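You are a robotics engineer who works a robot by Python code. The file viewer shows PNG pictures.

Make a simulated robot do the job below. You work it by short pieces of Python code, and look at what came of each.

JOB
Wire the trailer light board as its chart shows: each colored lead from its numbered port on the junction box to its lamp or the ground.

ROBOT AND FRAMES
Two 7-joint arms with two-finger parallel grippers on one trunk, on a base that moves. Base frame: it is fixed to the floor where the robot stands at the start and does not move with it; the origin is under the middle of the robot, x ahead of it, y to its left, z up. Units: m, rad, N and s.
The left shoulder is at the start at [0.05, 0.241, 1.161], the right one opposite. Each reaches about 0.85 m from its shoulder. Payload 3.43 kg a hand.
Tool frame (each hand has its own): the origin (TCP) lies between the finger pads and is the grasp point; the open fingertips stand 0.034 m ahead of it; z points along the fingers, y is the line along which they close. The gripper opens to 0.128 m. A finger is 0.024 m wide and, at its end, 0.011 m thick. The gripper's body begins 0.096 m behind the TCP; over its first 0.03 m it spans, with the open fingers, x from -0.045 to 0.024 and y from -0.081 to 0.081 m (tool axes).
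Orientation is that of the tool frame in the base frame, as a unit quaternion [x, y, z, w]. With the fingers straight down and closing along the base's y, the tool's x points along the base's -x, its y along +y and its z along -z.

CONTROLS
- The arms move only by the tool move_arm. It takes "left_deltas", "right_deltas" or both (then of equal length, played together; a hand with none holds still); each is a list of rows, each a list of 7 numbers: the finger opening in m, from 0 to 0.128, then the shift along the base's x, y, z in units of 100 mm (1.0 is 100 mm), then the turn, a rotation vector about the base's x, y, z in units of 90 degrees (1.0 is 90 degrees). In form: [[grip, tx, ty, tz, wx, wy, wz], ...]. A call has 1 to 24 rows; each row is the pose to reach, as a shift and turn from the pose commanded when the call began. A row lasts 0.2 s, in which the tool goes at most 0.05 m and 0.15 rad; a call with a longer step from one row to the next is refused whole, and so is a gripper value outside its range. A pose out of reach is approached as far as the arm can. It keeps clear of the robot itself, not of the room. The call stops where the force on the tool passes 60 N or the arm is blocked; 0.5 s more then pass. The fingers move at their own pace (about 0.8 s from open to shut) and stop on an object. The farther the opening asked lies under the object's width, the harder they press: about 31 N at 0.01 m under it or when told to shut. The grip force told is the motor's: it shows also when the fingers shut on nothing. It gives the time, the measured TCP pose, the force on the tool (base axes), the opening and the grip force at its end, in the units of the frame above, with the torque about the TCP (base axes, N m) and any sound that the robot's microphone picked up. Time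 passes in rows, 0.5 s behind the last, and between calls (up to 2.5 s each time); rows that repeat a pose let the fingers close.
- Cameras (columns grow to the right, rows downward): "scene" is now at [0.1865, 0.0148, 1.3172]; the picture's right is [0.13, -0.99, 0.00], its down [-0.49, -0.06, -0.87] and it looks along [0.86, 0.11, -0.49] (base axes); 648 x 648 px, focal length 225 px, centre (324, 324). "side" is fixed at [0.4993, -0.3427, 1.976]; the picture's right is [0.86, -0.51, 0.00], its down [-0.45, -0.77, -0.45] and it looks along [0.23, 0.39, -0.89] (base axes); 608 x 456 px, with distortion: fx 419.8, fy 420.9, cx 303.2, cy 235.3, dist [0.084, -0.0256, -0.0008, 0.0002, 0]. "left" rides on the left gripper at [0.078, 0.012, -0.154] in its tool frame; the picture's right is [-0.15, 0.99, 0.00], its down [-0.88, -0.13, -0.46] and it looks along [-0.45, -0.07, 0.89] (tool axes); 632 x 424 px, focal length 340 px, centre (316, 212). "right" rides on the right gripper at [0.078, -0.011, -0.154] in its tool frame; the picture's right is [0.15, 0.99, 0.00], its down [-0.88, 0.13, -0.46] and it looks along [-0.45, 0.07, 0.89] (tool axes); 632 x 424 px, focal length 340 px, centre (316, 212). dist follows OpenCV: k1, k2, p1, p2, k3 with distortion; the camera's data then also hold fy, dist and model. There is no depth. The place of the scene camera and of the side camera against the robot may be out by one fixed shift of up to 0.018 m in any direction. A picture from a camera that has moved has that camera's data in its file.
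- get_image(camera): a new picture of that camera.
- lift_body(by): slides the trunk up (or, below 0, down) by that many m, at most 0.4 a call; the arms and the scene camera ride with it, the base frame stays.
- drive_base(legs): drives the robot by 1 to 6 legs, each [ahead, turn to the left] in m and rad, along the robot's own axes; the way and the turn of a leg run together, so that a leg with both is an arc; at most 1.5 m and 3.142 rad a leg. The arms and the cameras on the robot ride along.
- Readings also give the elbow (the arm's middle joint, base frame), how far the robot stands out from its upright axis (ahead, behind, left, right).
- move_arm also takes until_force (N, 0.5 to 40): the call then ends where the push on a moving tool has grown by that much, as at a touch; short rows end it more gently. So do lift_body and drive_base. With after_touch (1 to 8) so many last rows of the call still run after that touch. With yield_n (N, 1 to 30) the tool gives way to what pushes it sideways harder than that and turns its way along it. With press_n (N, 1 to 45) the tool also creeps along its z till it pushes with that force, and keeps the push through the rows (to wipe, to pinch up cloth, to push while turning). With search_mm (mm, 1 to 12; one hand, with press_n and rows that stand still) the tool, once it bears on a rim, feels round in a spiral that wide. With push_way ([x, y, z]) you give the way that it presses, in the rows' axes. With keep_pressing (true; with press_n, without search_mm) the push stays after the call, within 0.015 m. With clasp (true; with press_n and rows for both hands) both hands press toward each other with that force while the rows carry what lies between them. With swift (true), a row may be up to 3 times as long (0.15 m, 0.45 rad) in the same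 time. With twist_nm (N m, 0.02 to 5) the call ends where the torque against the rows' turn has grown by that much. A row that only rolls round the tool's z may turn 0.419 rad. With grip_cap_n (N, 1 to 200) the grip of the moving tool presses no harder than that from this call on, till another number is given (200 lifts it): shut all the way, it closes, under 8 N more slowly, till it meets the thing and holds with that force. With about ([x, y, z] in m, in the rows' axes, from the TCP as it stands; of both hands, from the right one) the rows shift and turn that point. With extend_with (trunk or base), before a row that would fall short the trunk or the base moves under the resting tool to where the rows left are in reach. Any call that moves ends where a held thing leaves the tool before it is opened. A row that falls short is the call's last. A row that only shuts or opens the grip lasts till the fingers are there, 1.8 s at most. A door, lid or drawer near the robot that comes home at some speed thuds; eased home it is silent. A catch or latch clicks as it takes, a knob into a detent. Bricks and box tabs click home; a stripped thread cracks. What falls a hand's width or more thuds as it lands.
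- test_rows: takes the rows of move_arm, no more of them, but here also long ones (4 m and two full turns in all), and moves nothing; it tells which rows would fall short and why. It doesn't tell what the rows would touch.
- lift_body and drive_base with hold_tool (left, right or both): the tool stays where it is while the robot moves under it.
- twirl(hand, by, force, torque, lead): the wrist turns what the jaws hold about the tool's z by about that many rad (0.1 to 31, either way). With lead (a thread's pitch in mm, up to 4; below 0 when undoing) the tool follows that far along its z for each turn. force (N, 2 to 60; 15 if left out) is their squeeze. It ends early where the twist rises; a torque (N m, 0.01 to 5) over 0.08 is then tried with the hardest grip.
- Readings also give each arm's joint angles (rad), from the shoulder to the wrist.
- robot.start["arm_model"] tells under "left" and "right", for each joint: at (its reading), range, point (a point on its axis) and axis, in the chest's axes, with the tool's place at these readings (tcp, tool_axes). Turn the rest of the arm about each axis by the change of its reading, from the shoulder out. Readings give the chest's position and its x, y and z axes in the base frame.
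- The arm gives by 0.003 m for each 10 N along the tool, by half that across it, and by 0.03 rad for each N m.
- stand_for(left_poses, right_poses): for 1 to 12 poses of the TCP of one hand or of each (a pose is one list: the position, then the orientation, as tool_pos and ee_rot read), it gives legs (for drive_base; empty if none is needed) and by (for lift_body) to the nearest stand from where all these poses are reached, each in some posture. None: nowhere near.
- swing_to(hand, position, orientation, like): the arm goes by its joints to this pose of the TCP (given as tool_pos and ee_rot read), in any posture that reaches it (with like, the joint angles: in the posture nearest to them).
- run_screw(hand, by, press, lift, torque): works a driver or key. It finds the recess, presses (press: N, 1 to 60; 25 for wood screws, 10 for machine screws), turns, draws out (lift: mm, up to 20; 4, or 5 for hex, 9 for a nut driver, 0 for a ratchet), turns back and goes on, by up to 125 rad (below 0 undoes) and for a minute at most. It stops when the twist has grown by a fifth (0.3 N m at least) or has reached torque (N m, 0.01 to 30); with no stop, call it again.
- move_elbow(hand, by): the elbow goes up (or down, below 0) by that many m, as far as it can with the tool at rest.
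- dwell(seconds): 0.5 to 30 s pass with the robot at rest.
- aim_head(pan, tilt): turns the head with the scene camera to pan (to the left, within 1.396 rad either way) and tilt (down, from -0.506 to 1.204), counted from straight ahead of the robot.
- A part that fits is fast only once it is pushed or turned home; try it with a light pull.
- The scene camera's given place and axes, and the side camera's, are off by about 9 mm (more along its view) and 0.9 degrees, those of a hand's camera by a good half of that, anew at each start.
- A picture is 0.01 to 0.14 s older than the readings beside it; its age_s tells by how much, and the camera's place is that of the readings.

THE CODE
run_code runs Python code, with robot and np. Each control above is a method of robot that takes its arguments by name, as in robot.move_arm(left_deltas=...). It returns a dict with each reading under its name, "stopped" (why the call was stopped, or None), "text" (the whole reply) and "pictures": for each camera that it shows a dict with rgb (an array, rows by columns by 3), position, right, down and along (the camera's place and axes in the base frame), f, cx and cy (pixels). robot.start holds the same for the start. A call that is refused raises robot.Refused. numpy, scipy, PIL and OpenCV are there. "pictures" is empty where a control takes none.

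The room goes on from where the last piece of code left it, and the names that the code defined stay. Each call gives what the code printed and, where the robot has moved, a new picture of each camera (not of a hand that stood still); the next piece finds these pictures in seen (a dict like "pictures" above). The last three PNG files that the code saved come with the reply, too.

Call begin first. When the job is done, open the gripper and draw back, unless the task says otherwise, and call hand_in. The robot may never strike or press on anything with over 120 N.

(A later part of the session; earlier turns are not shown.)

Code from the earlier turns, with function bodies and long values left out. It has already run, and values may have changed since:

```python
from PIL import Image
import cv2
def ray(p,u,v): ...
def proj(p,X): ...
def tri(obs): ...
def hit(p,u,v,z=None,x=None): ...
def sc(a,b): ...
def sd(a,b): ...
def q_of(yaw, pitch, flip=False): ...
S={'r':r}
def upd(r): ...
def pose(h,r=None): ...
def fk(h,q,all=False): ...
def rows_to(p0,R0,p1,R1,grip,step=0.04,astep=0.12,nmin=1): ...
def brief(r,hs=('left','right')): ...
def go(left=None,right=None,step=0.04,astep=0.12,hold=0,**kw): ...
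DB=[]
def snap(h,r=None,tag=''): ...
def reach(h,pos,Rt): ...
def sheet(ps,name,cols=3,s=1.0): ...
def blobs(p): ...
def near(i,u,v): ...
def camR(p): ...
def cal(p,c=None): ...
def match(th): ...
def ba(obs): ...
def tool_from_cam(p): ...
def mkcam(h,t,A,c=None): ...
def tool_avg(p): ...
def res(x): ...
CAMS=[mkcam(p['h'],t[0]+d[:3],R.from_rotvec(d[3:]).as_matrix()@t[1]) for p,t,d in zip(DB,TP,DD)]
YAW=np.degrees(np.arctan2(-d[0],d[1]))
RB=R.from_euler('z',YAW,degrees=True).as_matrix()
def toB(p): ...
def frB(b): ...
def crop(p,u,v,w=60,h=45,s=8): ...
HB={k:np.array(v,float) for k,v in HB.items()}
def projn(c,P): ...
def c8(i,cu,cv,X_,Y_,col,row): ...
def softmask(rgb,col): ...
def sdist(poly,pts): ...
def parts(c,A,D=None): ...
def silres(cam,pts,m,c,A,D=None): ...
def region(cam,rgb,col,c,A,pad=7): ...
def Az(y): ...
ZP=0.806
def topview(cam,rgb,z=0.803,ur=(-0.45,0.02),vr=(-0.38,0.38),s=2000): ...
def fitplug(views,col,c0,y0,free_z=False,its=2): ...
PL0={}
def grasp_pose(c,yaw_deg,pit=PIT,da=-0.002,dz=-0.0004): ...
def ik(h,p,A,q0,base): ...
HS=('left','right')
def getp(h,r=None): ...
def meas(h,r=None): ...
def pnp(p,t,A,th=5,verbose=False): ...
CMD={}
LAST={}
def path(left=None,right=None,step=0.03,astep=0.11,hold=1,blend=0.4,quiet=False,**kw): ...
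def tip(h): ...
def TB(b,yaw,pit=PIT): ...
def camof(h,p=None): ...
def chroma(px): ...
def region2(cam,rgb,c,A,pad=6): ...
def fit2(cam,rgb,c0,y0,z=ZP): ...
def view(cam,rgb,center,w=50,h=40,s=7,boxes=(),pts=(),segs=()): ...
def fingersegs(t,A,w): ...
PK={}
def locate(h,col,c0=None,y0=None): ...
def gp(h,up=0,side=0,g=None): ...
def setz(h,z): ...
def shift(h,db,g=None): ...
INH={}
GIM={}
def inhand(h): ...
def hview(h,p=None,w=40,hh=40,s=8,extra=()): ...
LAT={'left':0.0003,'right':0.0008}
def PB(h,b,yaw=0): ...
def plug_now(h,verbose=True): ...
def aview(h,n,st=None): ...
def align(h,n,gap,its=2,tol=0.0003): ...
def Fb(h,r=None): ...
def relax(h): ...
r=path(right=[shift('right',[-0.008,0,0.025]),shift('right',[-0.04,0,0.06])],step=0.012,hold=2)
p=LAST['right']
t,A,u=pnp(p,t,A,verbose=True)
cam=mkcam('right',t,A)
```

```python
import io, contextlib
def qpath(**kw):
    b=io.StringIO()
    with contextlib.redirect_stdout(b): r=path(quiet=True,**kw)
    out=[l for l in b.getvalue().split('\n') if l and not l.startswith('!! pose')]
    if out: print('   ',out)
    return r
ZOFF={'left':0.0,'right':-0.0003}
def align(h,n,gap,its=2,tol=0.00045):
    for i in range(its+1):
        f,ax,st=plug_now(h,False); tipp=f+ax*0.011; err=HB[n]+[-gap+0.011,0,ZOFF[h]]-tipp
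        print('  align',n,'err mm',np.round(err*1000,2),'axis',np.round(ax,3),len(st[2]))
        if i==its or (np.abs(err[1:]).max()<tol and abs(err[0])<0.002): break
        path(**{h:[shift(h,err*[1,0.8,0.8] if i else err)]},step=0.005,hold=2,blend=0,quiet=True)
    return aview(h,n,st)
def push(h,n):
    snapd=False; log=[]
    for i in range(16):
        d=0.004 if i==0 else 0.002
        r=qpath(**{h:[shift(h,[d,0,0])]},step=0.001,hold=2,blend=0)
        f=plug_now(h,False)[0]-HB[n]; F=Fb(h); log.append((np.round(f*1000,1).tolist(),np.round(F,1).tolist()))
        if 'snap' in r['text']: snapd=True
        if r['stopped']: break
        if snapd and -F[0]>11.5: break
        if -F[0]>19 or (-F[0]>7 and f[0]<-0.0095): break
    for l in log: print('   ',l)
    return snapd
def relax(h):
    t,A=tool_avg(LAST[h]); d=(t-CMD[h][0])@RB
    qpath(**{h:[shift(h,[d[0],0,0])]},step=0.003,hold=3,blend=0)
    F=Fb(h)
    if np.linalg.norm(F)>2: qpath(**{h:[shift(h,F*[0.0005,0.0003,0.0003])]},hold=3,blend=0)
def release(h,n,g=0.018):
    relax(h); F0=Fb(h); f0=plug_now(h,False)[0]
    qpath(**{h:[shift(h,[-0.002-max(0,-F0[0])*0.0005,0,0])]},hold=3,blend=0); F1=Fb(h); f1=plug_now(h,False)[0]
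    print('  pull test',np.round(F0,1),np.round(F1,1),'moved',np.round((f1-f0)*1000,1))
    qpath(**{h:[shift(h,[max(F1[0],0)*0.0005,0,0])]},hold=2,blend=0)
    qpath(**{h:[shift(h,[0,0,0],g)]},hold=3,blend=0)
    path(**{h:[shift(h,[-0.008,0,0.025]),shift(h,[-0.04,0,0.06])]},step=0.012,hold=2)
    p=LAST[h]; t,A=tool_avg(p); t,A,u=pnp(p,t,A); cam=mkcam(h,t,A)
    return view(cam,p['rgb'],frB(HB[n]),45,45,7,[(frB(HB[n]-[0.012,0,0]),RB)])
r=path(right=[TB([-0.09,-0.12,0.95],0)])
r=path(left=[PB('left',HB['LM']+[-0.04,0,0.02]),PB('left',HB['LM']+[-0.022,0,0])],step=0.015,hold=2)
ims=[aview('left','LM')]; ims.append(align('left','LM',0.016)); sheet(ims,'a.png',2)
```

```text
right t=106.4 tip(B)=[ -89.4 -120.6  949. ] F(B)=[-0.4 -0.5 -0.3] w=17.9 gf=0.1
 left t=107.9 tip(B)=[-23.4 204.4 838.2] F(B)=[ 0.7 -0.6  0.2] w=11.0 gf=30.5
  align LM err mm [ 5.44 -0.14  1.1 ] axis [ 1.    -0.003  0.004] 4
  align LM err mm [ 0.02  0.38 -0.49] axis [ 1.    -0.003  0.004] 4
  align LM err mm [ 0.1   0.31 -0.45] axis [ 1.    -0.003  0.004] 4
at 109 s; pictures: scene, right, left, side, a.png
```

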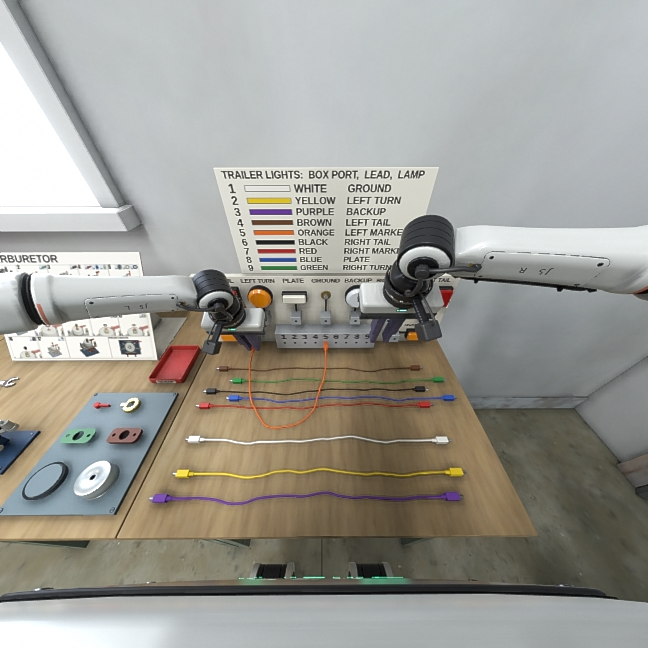

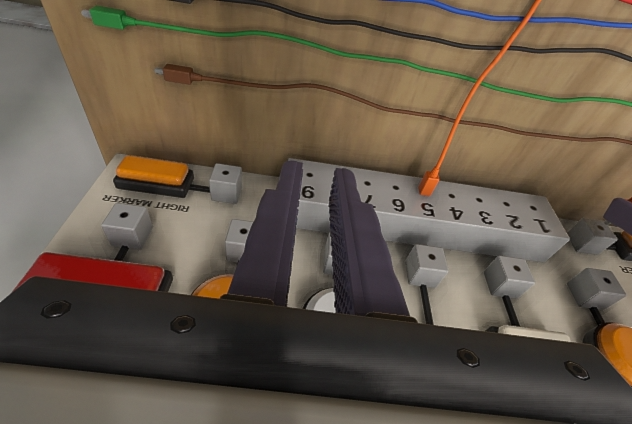

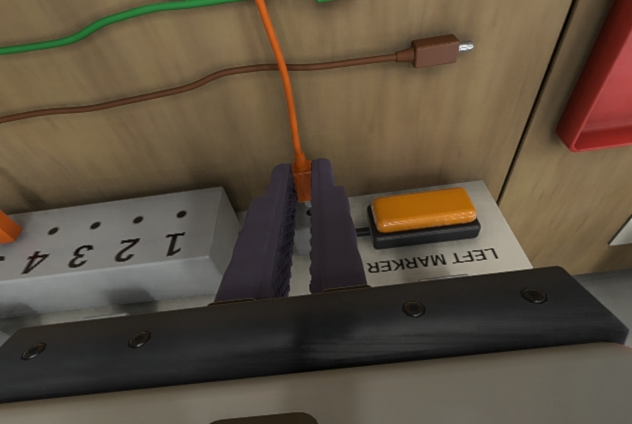

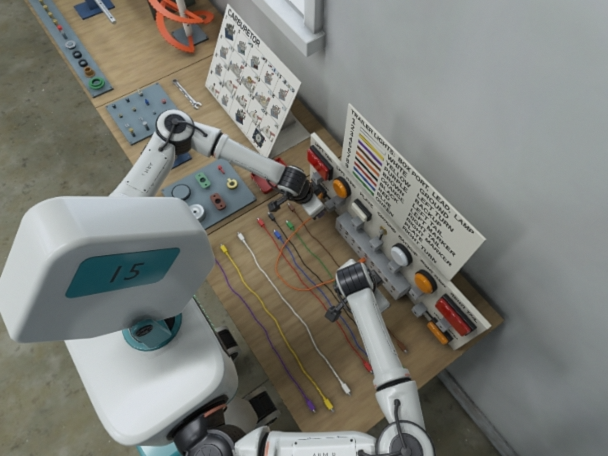

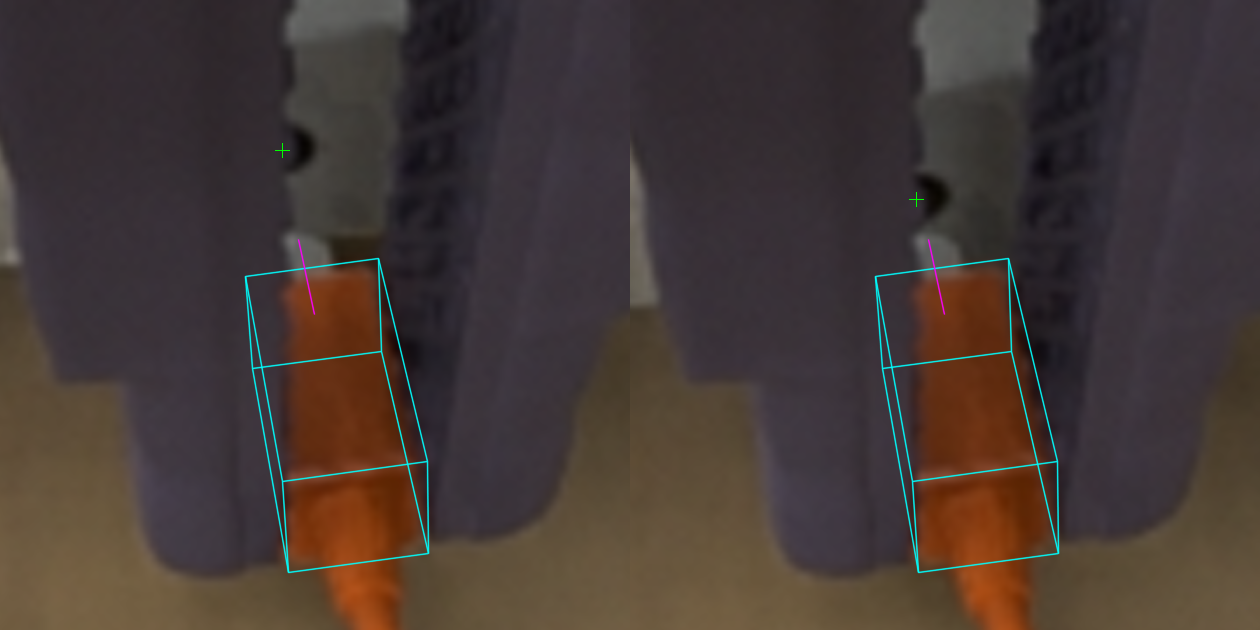

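```python
ok=push('left','LM'); print('snap',ok)
ims=[aview('left','LM')]
if ok: ims.append(release('left','LM'))
sheet(ims,'a.png',2)
```

```text
[">> ['heard: snap']"]
    ([-12.3, -0.0, 0.2], [0.3, -0.1, -0.3])
    ([-10.4, 0.1, 0.4], [-0.2, -0.4, 0.2])
    ([-8.6, -0.3, 0.1], [-1.2, -0.1, -0.3])
    ([-7.5, -0.3, 0.2], [-2.6, 0.4, -0.1])
    ([-6.0, -0.2, 0.4], [-4.6, -0.2, 0.2])
    ([-5.4, -0.3, 0.3], [-5.9, 0.6, 0.5])
    ([-4.3, -0.4, 0.2], [-9.4, -0.3, 1.3])
    ([-1.9, -0.4, 0.1], [-8.8, -1.2, 0.8])
    ([-0.1, -0.3, 0.1], [-8.4, -1.6, 0.6])
    ([0.6, -0.5, -0.2], [-10.1, -1.4, 1.0])
    ([0.3, -0.4, 0.1], [-14.8, -0.5, 2.3])
snap True
  pull test [-0.6 -0.5 -0.9] [ 3.4 -0.6 -1.4] moved [-0.3  0.2  0.3]
 left t=126.7 tip(B)=[-43.  204.5 900.2] F(B)=[-0.8  0.4  0. ] w=18.0 gf=0.0
at 127 s; pictures: scene, left, side, a.png
```

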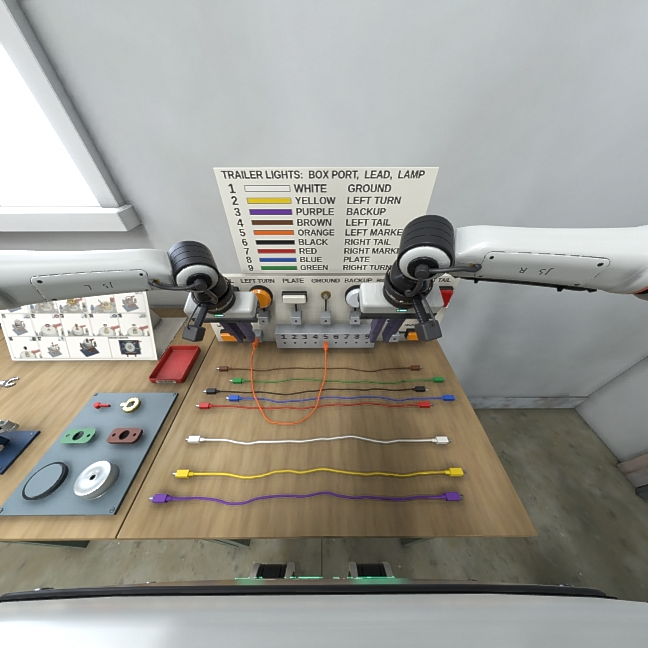

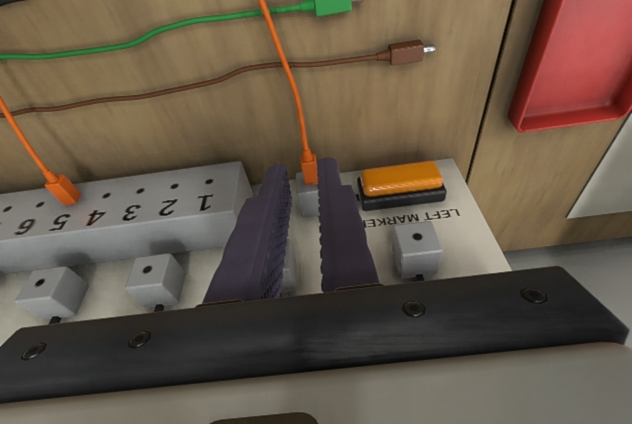

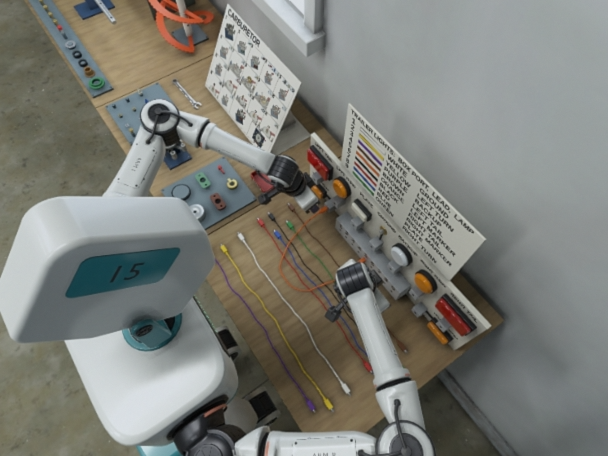

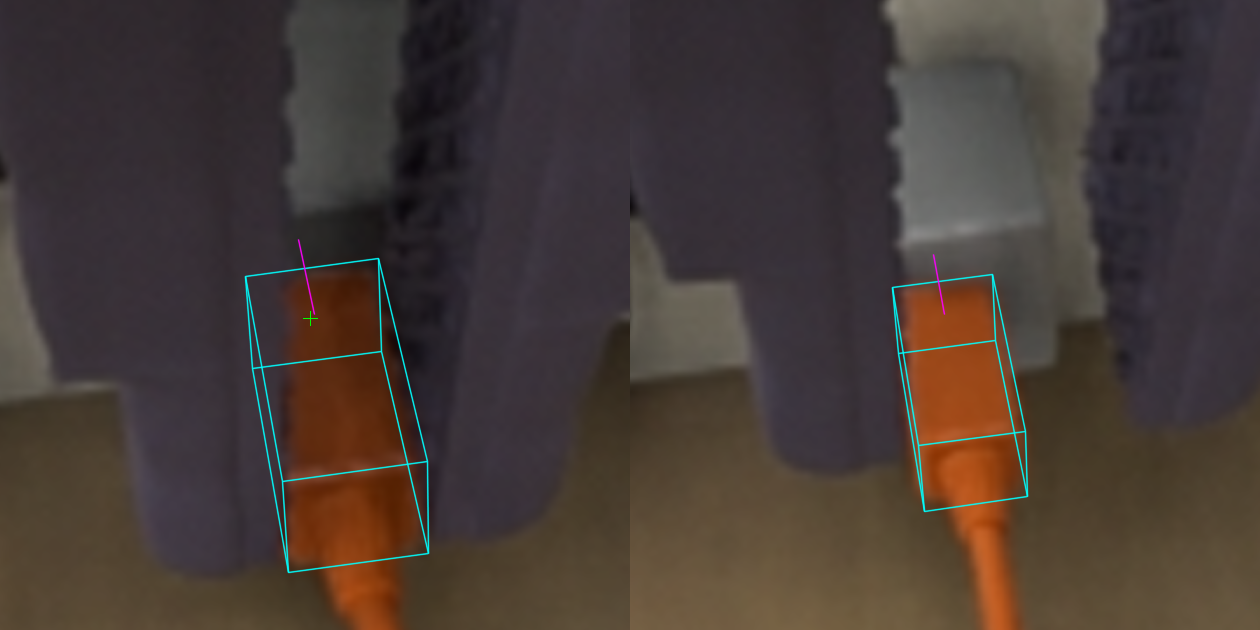

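```python
def hover(col,gl=0.018,gr=0.018):
    W={}
    for h,g in zip(HS,(gl,gr)):
        c,y=PL0[col,h[0].upper()]; b=toB(c); yy=np.degrees(y)-YAW; t0=toB(CMD[h][0]+0.034*CMD[h][1].as_matrix()[:,2])
        zz=np.degrees(np.arctan2(-CMD[h][1].as_matrix()[0,1],CMD[h][1].as_matrix()[1,1]))-YAW
        W[h]=[TB([min(t0[0],-0.10),t0[1],max(0.965,min(t0[2],1.0))],zz)+(g,),TB([min(-0.15,b[0]),b[1],0.95],(yy+zz)/2),TB([b[0],b[1],0.90],yy),TB(b+[0,0,0.036],yy)]
    path(**W,hold=2)
    return [locate(h,col) for h in HS]
ims=hover('red',0.018,0.0165); sheet(ims,'a.png',2)
```

```text
left t=131.6 tip(B)=[-177.   297.   841.4] F(B)=[ 0.   0.3 -0.1] w=18.0 gf=0.1
 right t=131.6 tip(B)=[-179.7 -240.   843.4] F(B)=[-0.1  0.3 -0.4] w=16.8 gf=0.0
 fit left red [-178.3  298.   806. ] 90.2 0.132
 fit right red [-178.9 -241.9  806. ] -90.2 0.117
at 132 s; pictures: scene, right, left, side, a.png
```

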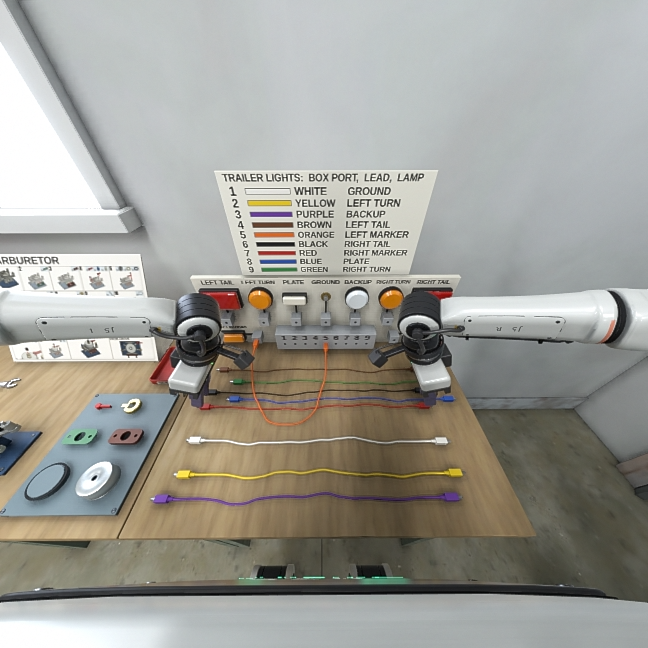

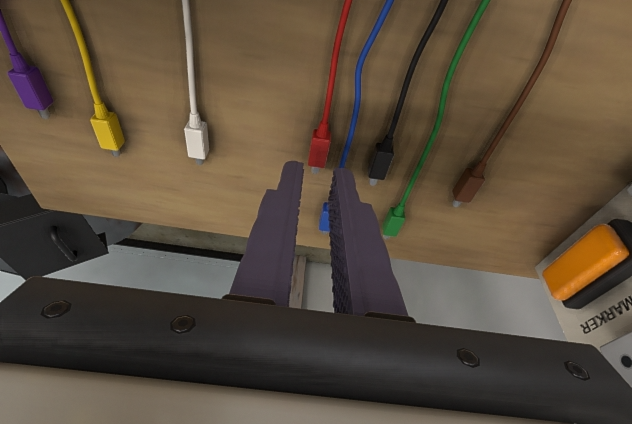

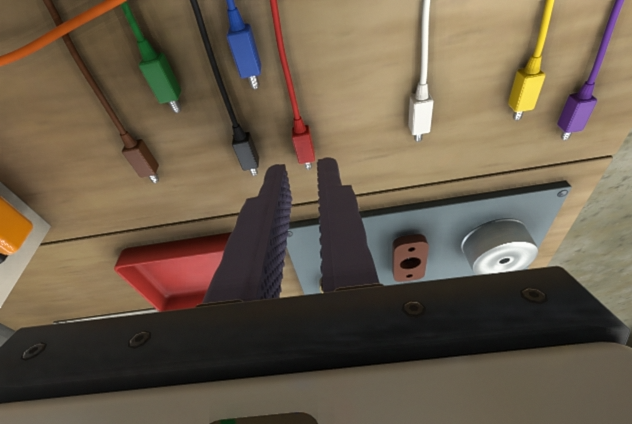

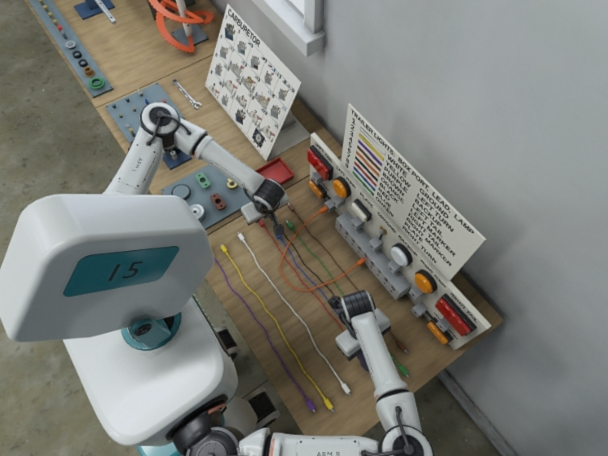

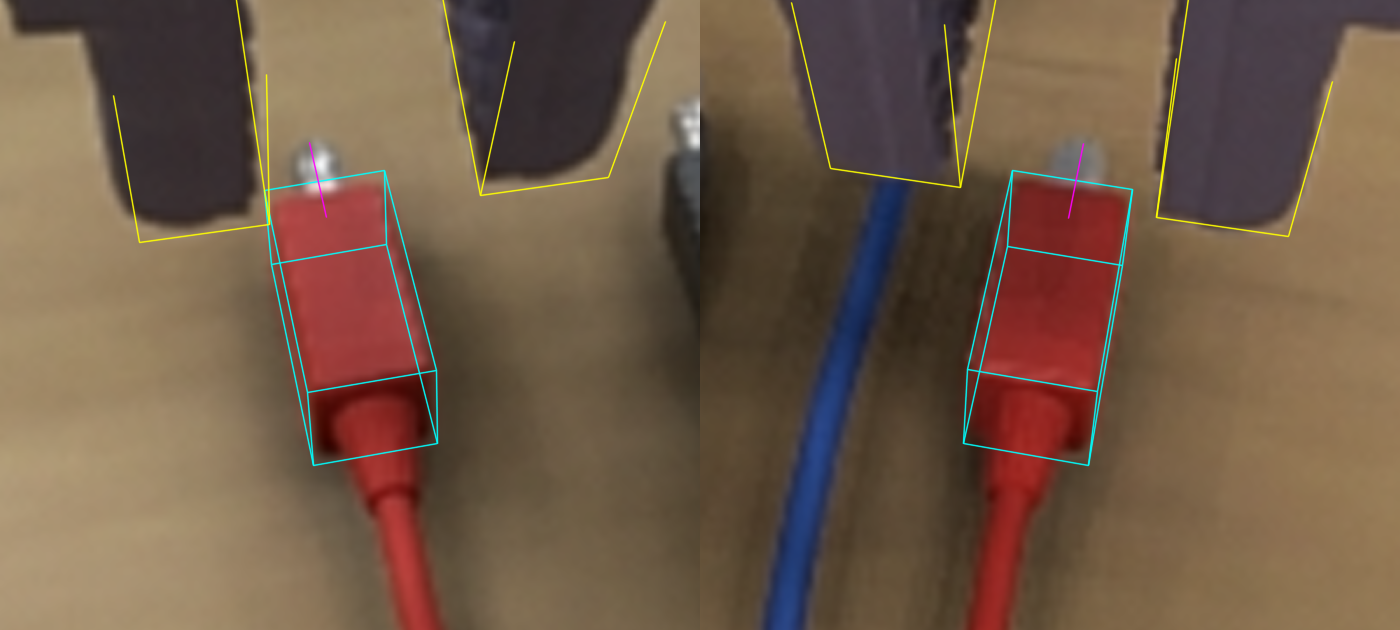

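```python
def gp(h,up=0,side=0,g=None):
    c,y=PK[h]; p,Rt=grasp_pose(c+RB@[side,0,0]+[0,0,up],np.degrees(y)); p=p-Rt.as_matrix()[:,1]*LAT[h]
    return (p,Rt) if g is None else (p,Rt,g)
def down(col,sl=0,sr=0,hs=HS):
    sd_={'left':sl,'right':sr}
    path(**{h:[gp(h,0.02,sd_[h])] for h in hs},hold=2,quiet=True)
    for h in hs: locate(h,col)
    r=path(**{h:[gp(h,0.004,sd_[h])] for h in hs},step=0.005,hold=1,until_force=4,quiet=True)
    if not r['stopped']: r=path(**{h:[gp(h,-0.0002,sd_[h])] for h in hs},step=0.001,hold=3,until_force=3.5)
    ims=[]
    for h in hs:
        p=LAST[h]; t,A=tool_avg(p); cam=mkcam(h,t,A); c,y=PK[h]; c=c-(CMD[h][0]-t)*[1,1,0]
        ims.append(view(cam,p['rgb'],c,45,45,7,[(c,Az(y))]))
    return r,ims
def inhand(h):
    t,Rr=CMD[h]; A=Rr.as_matrix(); c,y=PK[h]; cl=A.T@(c-t); cl[1]=LAT[h]
    a=np.cross(A[:,1],[0,0,1]); a/=np.linalg.norm(a); Ap=np.c_[a,A[:,1],np.cross(a,A[:,1])]
    INH[h]=(cl,A.T@Ap); GIM[h]=LAST[h]; print(' in hand',h,cl*1000)
def grab(sl=0,sr=0,hs=HS):
    sd_={'left':sl,'right':sr}
    path(**{h:[shift(h,[-sd_[h]*0.5,0,0],0.0)] for h in hs},hold=4)
    for h in hs: inhand(h)
    ims=[hview(h,w=45,hh=45,s=7) for h in hs]
    path(**{h:[shift(h,[-0.003,-0.003 if h=='left' else 0.003,0.025])] for h in hs},step=0.01,hold=2)
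    return ims+[hview(h,w=45,hh=45,s=7) for h in hs]
r,ims=down('red',0,-0.0014); sheet(ims,'a.png',2)
```

```text
fit left red [-179.6  296.8  806. ] 89.9 0.116
 fit right red [-178.9 -241.2  806. ] -89.8 0.146
 left t=135.6 tip(B)=[-179.3  294.6  807.1] F(B)=[ 0.9 -0.2  0.4] w=18.0 gf=0.1
 right t=135.6 tip(B)=[-180.9 -239.2  806.5] F(B)=[ 0.5 -0.3  2.4] w=16.7 gf=0.1
at 136 s; pictures: scene, right, left, side, a.png
```

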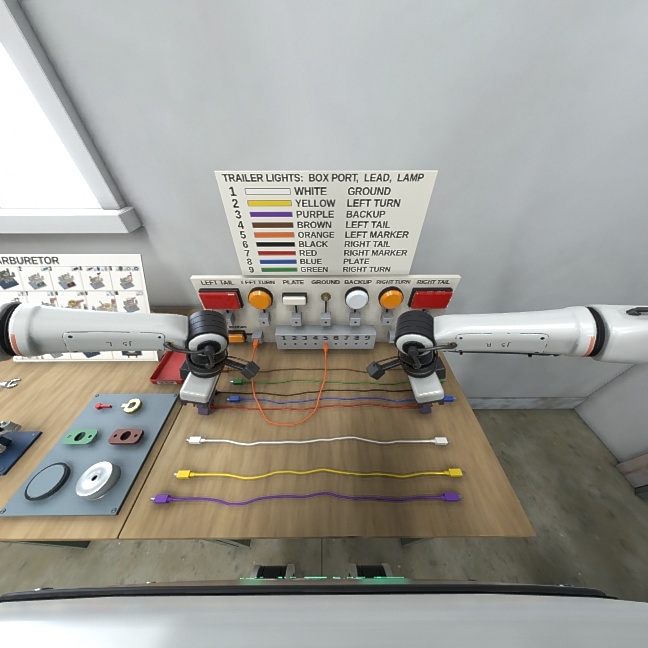

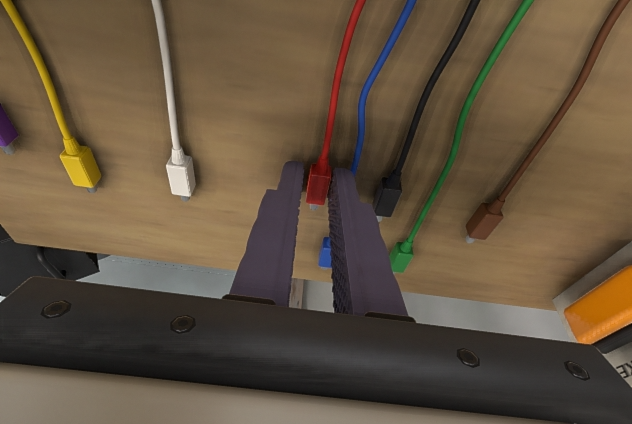

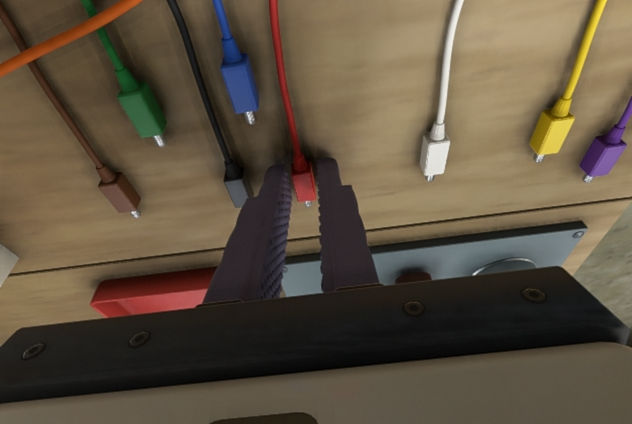

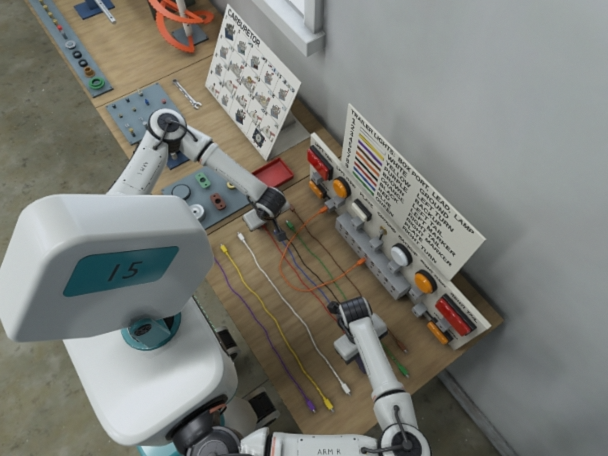

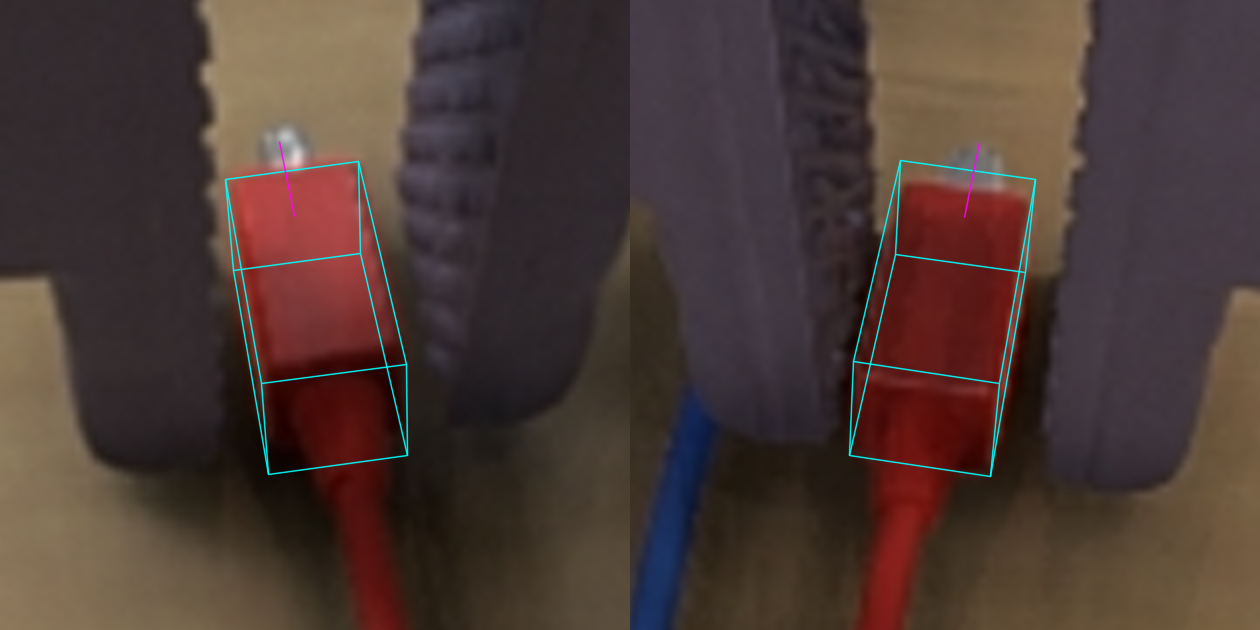

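```python
sheet(grab(),'a.png',2)
```

```text
left t=137.2 tip(B)=[-179.4  294.7  807.1] F(B)=[-0.2  0.  -0.1] w=10.9 gf=31.3
 right t=137.2 tip(B)=[-180.9 -239.1  806.5] F(B)=[ 0.5 -0.1  2.6] w=11.1 gf=31.3
 in hand left [-1.7059  0.3    35.1498]
 in hand right [-2.0958  0.8    34.865 ]
 left t=138.4 tip(B)=[-181.7  292.   830.4] F(B)=[0.9 0.5 0.1] w=10.8 gf=30.8
 right t=138.4 tip(B)=[-183.5 -236.   831.2] F(B)=[-0.3 -0.4 -0.7] w=11.1 gf=30.6
at 138 s; pictures: scene, right, left, side, a.png
```

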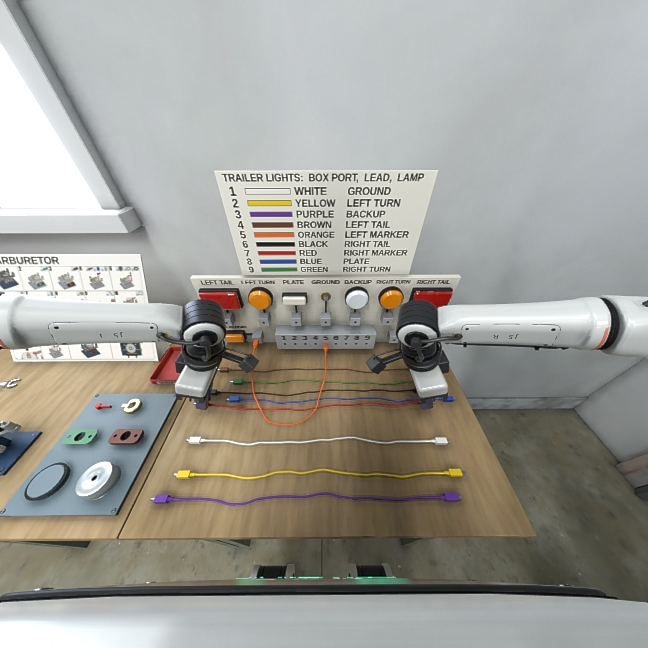

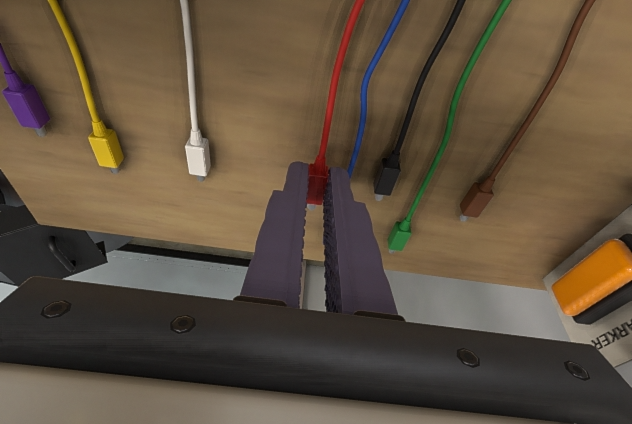

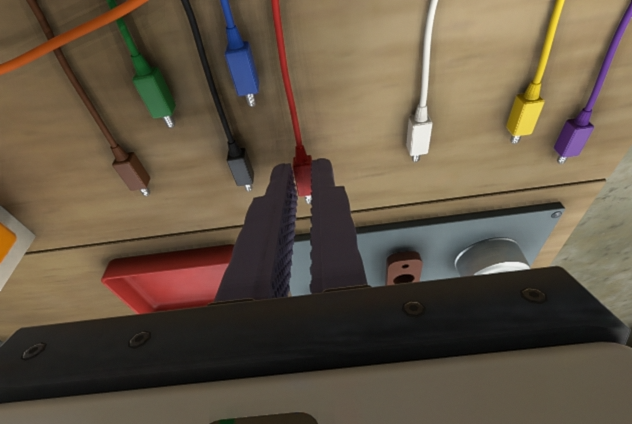

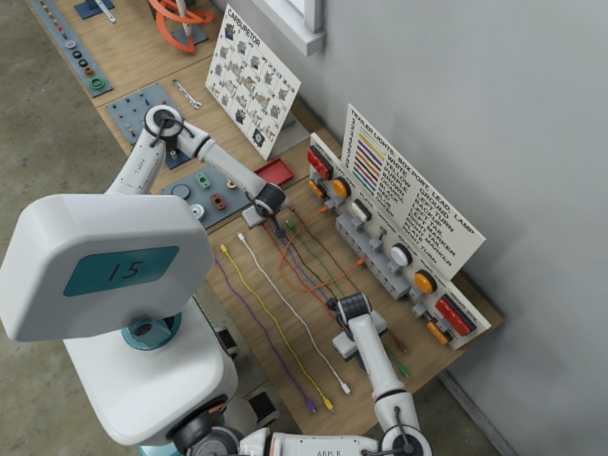

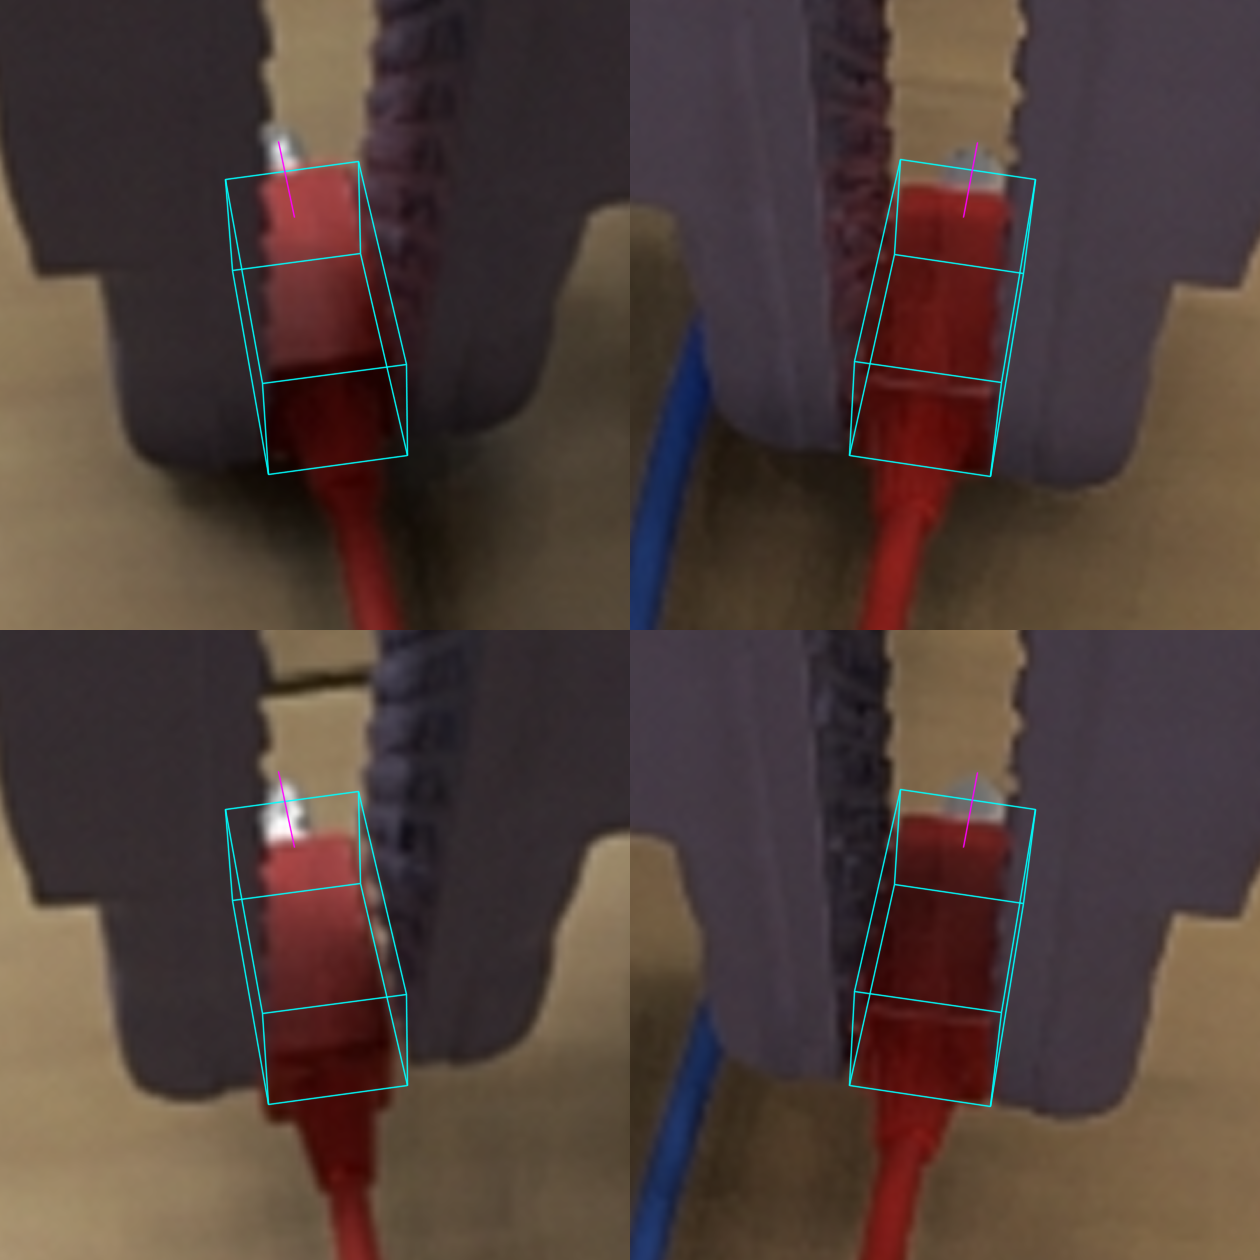

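```python
r=path(left=[TB([-0.189,0.293,0.82],90),TB([-0.189,0.293,0.8095],90)],right=[TB([-0.189,-0.238,0.82],-90),TB([-0.189,-0.238,0.807],-90)],step=0.004,hold=2,until_force=4)
r=path(left=[shift('left',[0,0,0],0.02)],right=[shift('right',[0,0,0],0.02)],hold=3)
r=path(left=[shift('left',[0,0,0.03])],right=[shift('right',[0,0,0.03])],step=0.01,hold=2)
PL0['red','L']=(frB([-0.189,0.293,ZP]),PL0['red','L'][1]); PL0['red','R']=(frB([-0.188,-0.240,ZP]),PL0['red','R'][1])
sheet([locate(h,'red') for h in HS],'a.png',2)
```

```text
>> ['stopped in row 3 (left hand): the held thing left the tool; the commanded pose is now the measured one']
STOPPED stopped in row 3 (left hand): the held thing left the tool; the commanded pose is now the measured one
 left t=139.4 tip(B)=[-185.3  292.   826.6] F(B)=[-0.2 -0.3 -0.2] w=0.1 gf=24.1
 right t=139.4 tip(B)=[-185.8 -237.7  826.8] F(B)=[0.1 0.2 0. ] w=11.1 gf=31.5
 left t=140.7 tip(B)=[-185.3  292.   826.6] F(B)=[ 0.3 -0.6  0.4] w=19.8 gf=0.1
 right t=140.7 tip(B)=[-185.7 -237.7  826.8] F(B)=[0.8 0.5 0.4] w=20.0 gf=0.0
 left t=141.8 tip(B)=[-185.2  291.9  856.1] F(B)=[ 0.1  1.1 -0.6] w=19.8 gf=0.0
 right t=141.8 tip(B)=[-184.9 -237.6  857.4] F(B)=[0.4 0.5 1.8] w=20.0 gf=0.0
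 fit left red [-176.2  296.7  806. ] 88.3 0.124
 fit right red [-184.1 -242.6  806. ] -93.1 0.117
at 142 s; pictures: scene, right, left, side, a.png
```

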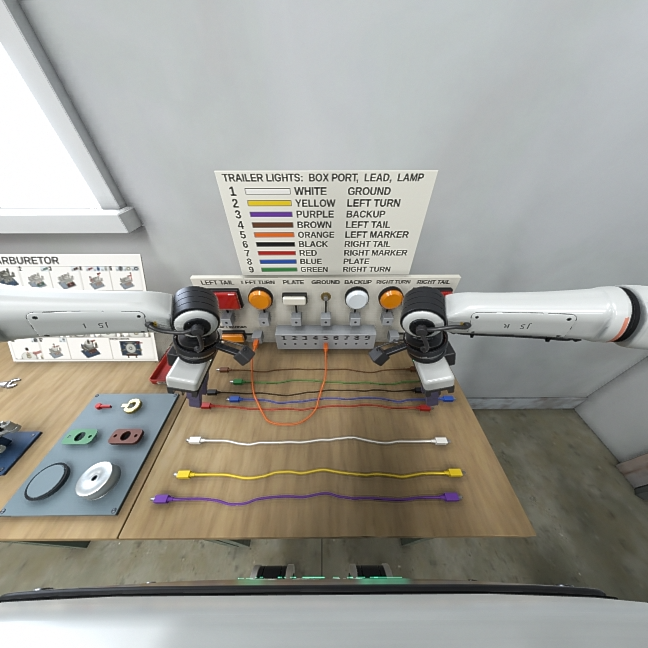

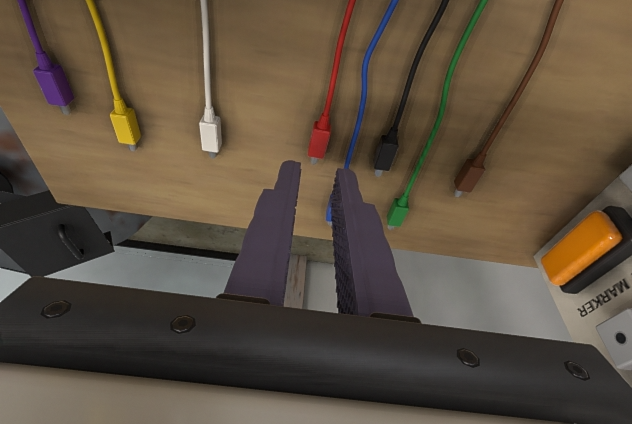

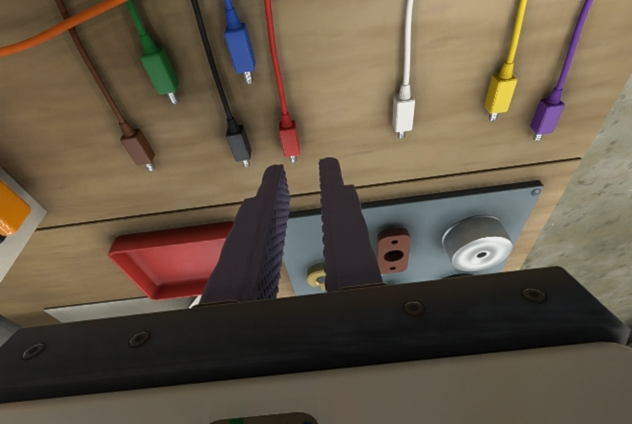

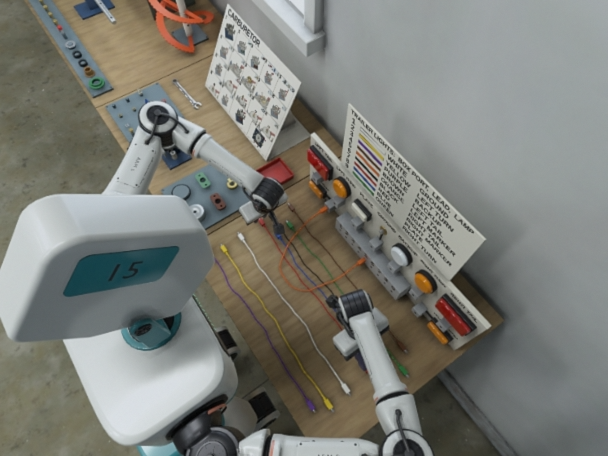

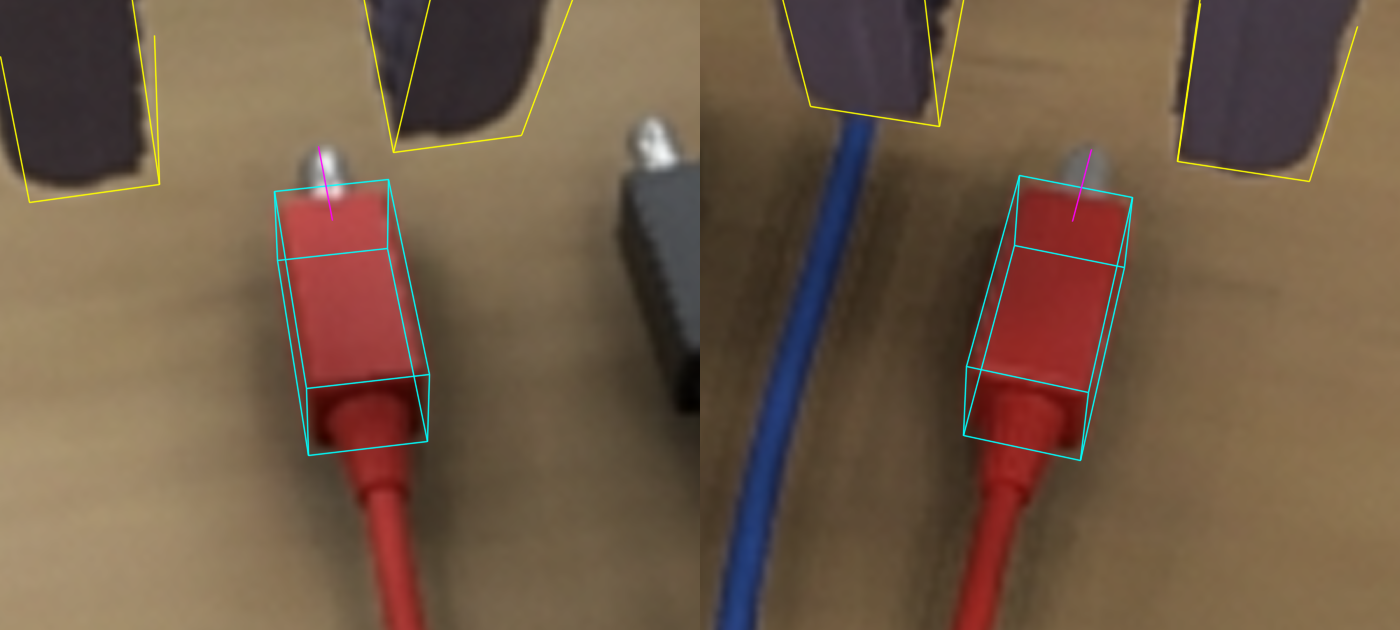

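```python
sheet([crop(DB[0],345,275,60,40,7),crop(DB[0],262,280,60,40,7),crop(DB[1],234,262,60,40,7),crop(DB[1],312,270,60,40,7),crop(DB[1],590,305,60,40,7),crop(DB[1],170,250,60,40,7)],'a.png',2)
def frontview(cam,rgb,u,vr=(-0.35,0.35),zr=(0.8,1.04),s=2000):
    zs=np.arange(zr[1],zr[0],-1/s); vs=np.arange(vr[1],vr[0],-1/s); V,Z=np.meshgrid(vs,zs)
    P=frB(np.c_[np.full(V.size,u),V.ravel(),Z.ravel()]); uv=projn(cam,P).astype(np.float32)
    return cv2.remap(rgb,uv[:,0].reshape(V.shape),uv[:,1].reshape(V.shape),cv2.INTER_CUBIC)
Image.fromarray(np.vstack([frontview(CAMS[0],DB[0]['rgb'],0.012),frontview(CAMS[1],DB[1]['rgb'],0.012)])).save('b.png')
print(toB(CAMS[0]['position']),toB(CAMS[1]['position']))
```

```text
[-0.3317  0.2696  1.2036] [-0.3043 -0.1155  1.1987]
at 142 s; pictures: a.png, b.png
```

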